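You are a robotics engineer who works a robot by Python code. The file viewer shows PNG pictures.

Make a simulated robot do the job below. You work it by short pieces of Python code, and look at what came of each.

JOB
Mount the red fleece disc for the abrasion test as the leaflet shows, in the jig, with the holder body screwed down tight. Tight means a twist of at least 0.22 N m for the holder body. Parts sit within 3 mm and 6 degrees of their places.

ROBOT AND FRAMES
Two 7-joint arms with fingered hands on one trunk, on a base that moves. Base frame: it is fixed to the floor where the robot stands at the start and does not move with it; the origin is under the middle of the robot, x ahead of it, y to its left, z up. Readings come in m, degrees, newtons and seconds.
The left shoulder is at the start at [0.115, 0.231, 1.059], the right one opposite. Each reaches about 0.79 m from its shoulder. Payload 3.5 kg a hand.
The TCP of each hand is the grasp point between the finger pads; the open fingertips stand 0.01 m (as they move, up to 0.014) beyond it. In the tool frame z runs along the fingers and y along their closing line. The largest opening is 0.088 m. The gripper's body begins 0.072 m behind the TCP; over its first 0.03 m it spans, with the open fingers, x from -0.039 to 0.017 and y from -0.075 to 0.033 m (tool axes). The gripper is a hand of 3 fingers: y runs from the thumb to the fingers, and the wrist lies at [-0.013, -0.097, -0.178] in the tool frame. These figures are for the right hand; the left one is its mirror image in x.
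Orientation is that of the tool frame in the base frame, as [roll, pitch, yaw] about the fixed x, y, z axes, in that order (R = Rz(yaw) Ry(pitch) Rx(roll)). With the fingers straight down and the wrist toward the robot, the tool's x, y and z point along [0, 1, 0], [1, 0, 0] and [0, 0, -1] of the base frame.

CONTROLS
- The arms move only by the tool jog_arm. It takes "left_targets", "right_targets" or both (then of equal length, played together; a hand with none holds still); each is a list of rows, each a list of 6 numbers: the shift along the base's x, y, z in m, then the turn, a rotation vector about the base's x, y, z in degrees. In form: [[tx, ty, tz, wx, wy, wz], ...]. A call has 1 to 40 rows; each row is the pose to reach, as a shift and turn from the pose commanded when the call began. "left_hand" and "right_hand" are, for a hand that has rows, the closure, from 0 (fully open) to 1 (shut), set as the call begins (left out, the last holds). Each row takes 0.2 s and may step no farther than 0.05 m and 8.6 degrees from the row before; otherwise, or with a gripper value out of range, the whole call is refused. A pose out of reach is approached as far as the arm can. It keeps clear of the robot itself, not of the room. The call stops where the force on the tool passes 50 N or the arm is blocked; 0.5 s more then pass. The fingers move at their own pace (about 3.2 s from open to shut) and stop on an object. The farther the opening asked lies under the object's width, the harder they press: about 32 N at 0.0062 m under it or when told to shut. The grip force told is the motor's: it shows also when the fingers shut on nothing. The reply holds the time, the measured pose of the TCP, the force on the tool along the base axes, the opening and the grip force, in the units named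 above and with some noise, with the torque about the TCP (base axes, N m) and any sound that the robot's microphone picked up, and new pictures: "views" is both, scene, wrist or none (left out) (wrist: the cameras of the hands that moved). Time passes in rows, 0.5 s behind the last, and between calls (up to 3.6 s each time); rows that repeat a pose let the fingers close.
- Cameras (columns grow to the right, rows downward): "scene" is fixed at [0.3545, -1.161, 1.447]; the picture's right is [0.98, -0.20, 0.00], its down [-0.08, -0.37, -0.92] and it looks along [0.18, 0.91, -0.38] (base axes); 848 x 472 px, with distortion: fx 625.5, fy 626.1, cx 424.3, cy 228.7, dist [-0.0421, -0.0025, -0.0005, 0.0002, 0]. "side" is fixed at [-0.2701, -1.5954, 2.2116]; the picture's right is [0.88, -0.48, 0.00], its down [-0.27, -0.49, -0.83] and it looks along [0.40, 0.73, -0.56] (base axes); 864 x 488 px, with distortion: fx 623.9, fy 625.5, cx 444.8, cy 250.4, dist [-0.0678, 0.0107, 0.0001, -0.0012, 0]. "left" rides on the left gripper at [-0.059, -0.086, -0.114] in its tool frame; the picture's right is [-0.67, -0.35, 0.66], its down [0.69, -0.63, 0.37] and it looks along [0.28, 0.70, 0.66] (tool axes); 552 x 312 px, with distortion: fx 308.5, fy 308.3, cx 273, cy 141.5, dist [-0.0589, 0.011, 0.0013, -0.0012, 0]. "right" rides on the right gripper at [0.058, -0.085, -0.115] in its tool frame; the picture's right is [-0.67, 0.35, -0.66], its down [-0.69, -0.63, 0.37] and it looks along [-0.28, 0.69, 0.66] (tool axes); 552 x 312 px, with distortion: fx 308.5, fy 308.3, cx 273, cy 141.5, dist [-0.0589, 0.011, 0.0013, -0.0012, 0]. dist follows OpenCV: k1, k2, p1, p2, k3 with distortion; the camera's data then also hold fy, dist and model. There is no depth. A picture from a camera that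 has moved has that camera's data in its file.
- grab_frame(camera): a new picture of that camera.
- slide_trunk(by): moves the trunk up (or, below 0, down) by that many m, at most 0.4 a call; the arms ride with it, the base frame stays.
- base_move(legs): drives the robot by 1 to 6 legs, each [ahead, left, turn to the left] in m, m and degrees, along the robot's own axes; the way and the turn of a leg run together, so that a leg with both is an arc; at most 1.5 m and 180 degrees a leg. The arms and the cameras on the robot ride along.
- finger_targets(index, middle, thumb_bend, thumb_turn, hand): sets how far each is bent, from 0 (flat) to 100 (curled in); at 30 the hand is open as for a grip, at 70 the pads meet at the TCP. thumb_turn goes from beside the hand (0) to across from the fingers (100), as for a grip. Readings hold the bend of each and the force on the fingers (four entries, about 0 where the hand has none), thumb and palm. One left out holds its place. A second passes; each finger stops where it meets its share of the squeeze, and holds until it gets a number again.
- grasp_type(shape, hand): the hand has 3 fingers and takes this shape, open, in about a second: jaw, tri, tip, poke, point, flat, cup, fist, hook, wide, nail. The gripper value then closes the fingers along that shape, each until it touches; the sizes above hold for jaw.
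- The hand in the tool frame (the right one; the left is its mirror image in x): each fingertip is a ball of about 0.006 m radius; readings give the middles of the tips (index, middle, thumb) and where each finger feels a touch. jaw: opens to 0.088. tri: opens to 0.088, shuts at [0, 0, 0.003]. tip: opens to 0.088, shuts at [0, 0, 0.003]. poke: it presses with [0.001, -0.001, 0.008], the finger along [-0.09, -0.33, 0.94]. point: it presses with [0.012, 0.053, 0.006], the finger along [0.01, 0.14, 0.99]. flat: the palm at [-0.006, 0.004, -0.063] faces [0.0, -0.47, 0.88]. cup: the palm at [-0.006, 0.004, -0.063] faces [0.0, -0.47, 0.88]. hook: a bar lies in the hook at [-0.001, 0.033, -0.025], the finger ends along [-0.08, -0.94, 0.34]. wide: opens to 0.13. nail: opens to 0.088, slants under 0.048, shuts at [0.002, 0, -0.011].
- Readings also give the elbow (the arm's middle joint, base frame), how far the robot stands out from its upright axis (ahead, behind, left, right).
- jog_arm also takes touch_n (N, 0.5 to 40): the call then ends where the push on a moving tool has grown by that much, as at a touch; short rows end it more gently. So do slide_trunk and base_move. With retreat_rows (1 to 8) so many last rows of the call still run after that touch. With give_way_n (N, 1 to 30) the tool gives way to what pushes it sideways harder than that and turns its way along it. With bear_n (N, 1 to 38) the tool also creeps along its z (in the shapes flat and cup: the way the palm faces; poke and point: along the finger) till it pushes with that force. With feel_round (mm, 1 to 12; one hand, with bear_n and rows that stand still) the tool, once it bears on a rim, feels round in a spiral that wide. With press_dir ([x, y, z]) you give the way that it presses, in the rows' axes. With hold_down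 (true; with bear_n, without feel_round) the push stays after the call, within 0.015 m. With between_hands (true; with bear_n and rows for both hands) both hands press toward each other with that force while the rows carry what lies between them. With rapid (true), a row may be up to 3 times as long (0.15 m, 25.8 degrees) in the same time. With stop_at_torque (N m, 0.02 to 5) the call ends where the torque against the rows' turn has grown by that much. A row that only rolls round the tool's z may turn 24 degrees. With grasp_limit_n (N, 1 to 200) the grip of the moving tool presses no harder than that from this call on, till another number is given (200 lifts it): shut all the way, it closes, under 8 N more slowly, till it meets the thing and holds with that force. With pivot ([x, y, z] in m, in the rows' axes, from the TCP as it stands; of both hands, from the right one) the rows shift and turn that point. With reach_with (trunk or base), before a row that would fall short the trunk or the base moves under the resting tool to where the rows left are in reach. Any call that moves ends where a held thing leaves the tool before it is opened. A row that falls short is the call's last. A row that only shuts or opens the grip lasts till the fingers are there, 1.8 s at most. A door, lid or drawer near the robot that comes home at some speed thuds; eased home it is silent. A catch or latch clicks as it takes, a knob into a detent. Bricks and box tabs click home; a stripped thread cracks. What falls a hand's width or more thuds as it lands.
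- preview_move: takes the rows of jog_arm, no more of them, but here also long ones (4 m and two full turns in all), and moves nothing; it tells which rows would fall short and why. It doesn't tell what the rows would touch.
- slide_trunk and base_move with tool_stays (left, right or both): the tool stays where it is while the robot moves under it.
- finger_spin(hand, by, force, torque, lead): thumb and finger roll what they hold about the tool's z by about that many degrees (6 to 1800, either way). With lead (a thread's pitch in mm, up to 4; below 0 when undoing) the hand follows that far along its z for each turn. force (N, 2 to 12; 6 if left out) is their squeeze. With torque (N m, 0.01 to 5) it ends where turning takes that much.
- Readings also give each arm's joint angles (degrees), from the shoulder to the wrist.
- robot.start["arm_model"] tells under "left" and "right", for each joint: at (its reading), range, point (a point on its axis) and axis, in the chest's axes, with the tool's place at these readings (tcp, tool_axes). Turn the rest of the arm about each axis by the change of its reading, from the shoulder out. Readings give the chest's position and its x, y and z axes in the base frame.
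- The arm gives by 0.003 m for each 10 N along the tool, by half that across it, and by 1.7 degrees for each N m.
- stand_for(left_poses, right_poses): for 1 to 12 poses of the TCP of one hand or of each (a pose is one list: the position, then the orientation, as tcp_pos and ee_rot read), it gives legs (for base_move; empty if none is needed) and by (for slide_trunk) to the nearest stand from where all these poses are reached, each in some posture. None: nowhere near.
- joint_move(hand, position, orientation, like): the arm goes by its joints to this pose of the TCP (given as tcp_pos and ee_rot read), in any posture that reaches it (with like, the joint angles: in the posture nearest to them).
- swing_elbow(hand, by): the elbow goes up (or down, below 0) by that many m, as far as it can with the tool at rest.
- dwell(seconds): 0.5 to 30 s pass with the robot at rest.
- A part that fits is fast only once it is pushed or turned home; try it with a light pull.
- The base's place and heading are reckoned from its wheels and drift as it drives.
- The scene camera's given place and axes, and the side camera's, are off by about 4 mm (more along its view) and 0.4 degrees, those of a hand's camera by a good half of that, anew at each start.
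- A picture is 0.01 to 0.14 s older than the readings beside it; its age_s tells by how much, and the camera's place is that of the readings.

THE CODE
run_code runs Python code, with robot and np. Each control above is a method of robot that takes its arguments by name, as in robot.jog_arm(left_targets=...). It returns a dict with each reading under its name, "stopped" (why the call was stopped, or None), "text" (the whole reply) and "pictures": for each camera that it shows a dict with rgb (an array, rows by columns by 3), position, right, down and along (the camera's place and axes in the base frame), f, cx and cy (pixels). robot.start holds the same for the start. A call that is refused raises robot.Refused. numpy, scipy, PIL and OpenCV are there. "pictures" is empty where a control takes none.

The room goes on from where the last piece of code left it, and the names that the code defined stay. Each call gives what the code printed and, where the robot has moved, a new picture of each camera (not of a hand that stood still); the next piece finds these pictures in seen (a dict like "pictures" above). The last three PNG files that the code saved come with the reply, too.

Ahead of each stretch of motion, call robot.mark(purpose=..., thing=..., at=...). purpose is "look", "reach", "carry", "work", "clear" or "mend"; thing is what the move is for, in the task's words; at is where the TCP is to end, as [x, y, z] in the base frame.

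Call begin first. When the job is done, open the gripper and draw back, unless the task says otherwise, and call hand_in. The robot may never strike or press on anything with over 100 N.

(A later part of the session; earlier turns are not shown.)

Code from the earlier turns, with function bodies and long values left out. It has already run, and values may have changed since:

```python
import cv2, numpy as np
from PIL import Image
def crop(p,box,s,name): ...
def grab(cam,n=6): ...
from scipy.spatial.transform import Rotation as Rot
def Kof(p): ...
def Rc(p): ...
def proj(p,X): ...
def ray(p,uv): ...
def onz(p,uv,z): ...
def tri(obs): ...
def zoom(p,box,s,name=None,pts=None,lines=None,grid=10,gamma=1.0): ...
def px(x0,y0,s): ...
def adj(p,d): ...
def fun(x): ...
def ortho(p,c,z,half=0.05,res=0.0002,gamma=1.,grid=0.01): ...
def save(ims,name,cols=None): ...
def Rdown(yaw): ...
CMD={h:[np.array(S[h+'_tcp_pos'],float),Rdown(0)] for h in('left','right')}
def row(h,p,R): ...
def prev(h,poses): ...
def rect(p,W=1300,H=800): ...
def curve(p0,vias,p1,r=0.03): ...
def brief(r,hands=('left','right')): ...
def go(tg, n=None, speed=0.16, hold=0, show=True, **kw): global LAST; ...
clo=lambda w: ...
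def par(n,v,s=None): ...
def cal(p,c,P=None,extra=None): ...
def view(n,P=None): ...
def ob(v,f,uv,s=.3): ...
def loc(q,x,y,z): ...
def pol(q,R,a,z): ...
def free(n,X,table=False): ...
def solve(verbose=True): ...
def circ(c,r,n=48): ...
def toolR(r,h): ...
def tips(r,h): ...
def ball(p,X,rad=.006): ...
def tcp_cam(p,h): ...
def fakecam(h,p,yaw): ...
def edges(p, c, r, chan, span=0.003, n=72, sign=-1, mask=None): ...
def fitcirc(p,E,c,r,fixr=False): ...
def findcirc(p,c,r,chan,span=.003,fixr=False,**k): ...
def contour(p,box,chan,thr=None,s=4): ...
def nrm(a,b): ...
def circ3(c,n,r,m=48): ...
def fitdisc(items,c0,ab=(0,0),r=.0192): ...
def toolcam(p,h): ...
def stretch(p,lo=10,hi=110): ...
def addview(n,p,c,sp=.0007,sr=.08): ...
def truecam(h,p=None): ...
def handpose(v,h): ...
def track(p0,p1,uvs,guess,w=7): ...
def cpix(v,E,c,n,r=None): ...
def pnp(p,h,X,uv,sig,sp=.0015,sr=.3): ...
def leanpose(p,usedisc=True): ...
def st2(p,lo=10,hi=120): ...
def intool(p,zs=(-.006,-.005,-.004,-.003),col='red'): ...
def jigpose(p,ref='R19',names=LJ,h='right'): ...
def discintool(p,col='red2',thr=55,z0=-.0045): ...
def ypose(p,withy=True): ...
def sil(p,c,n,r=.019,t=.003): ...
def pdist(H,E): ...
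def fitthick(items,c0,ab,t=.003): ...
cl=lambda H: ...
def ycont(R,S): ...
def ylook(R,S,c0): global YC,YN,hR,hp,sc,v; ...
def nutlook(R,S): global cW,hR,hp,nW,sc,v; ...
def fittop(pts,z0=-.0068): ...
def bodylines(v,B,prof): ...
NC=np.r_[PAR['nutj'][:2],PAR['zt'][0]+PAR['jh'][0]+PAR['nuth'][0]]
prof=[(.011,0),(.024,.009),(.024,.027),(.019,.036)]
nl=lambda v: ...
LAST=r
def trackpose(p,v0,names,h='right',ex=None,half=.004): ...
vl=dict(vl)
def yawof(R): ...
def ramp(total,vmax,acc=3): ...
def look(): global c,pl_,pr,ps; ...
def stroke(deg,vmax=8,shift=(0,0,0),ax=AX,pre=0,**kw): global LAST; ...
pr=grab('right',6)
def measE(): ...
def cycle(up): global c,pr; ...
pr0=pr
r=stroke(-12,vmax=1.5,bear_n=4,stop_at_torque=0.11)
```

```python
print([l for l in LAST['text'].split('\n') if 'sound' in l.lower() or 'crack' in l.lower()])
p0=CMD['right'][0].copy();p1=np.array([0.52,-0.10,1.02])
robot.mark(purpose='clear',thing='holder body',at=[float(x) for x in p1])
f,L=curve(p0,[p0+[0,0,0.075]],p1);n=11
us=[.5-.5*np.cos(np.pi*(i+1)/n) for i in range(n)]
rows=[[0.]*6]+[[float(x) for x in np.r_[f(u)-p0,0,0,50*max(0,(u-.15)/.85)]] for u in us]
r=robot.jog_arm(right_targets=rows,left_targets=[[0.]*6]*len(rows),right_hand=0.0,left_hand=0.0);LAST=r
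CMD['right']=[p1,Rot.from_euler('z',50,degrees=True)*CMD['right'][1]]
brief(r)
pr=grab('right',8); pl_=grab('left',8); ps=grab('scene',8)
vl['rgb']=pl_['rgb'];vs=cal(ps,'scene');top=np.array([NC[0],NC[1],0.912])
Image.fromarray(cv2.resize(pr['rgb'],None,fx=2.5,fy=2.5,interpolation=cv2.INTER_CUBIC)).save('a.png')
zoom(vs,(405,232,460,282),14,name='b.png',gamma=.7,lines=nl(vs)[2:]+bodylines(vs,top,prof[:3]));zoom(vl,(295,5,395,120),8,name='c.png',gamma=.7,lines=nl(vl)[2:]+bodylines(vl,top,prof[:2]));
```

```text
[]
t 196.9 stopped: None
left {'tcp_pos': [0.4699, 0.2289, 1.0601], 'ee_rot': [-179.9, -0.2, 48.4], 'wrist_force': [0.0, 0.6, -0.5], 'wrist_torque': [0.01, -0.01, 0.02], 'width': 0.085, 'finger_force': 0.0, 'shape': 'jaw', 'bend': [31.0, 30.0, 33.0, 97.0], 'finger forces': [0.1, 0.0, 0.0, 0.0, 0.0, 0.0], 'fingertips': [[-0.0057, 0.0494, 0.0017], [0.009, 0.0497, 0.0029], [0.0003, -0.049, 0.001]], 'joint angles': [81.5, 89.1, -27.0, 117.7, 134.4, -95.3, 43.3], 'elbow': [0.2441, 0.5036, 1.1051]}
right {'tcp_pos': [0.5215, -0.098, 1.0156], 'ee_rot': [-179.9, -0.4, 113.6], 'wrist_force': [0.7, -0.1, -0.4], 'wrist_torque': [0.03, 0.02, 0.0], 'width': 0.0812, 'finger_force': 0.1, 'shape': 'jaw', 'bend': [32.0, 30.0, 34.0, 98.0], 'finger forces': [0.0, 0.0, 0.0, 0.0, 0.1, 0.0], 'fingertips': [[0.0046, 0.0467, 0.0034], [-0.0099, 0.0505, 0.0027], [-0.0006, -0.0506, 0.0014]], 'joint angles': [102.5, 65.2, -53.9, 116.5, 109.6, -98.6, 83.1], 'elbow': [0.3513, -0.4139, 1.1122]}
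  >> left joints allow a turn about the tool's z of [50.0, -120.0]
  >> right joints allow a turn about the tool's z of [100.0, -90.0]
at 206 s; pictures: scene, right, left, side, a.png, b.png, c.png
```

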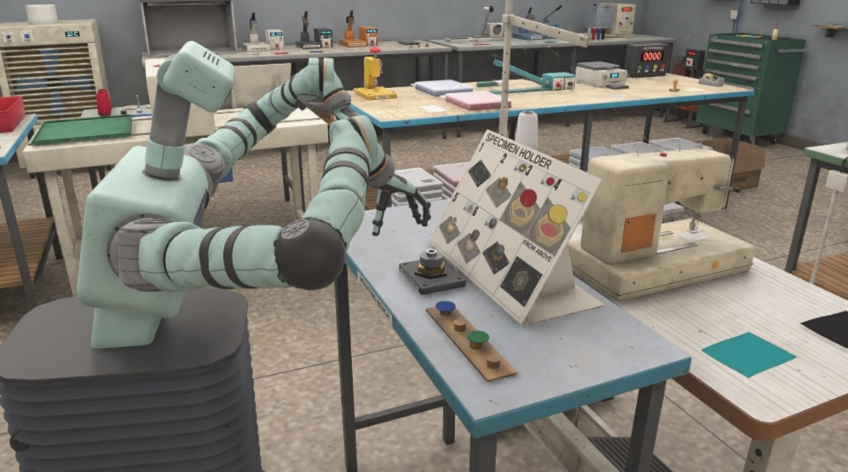

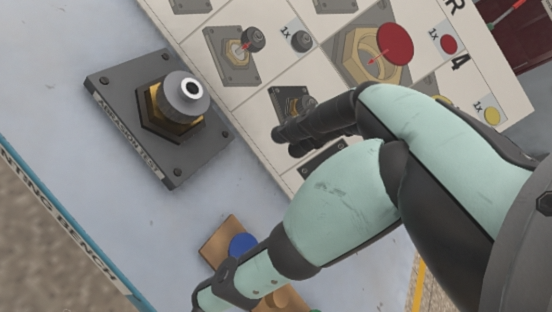

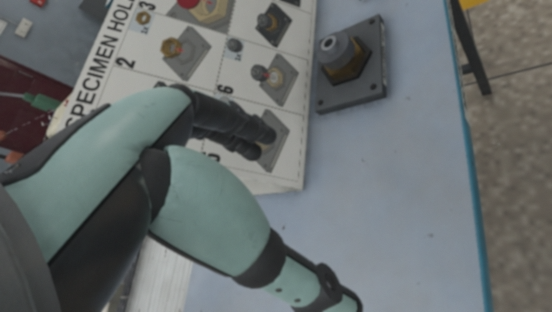

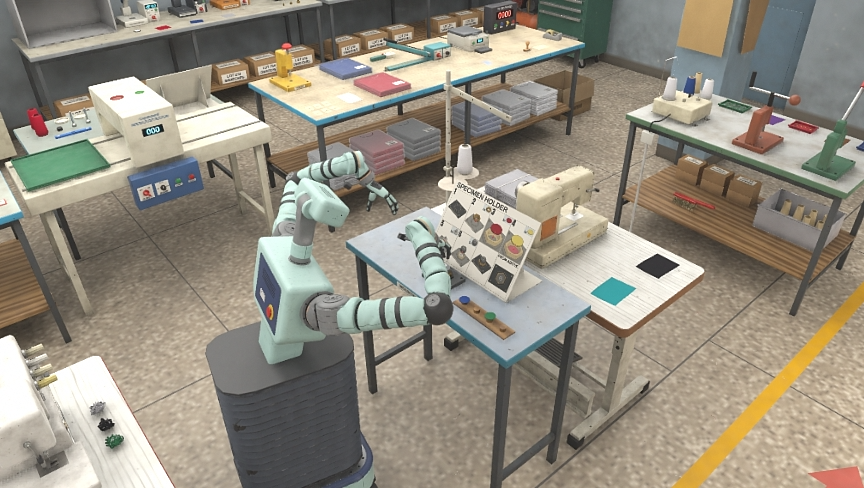

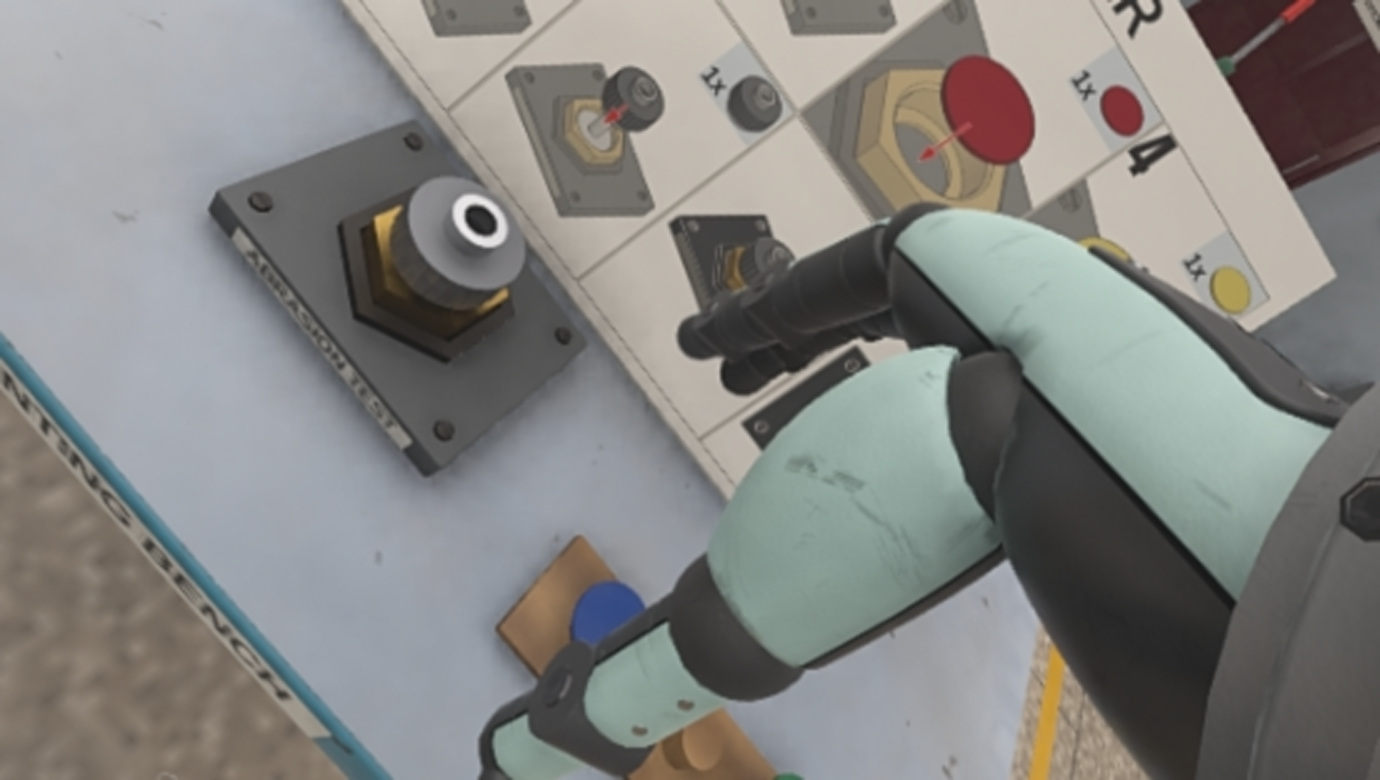

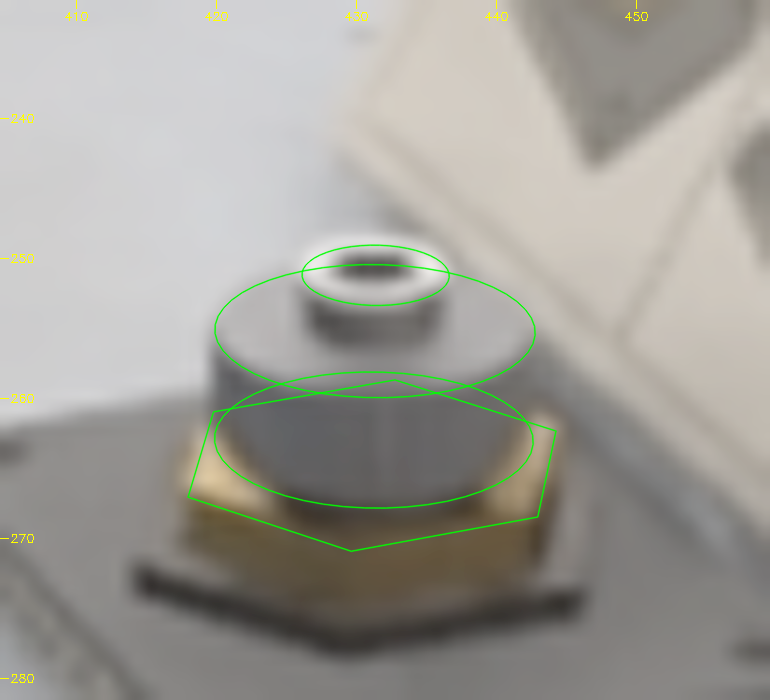

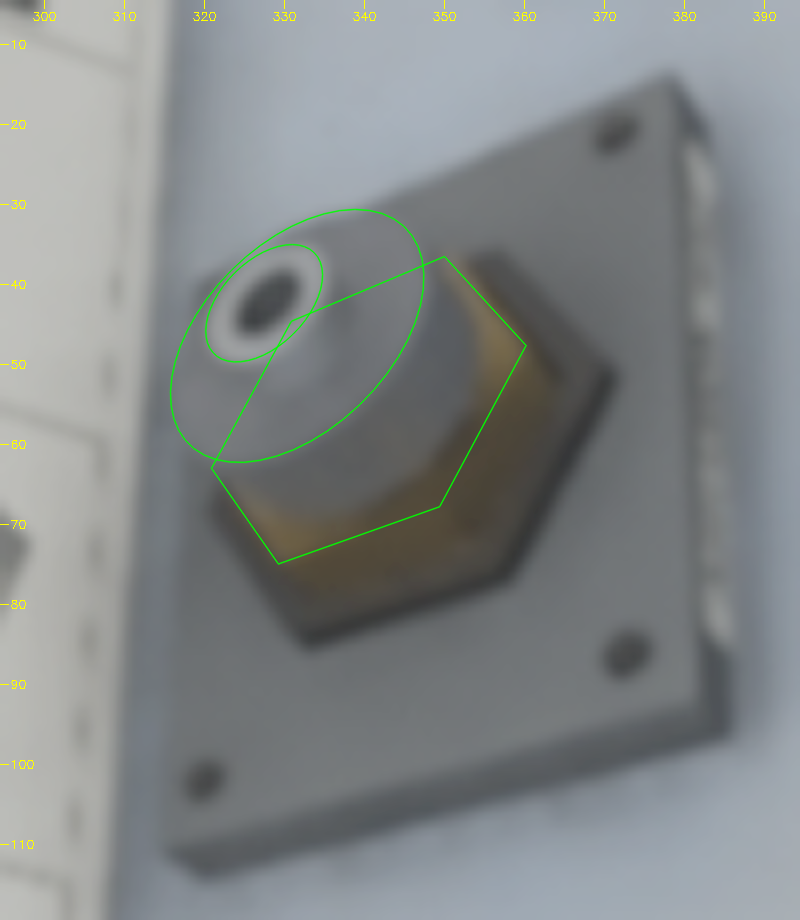

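Request:
hand_in()

```text
Handed in.
```

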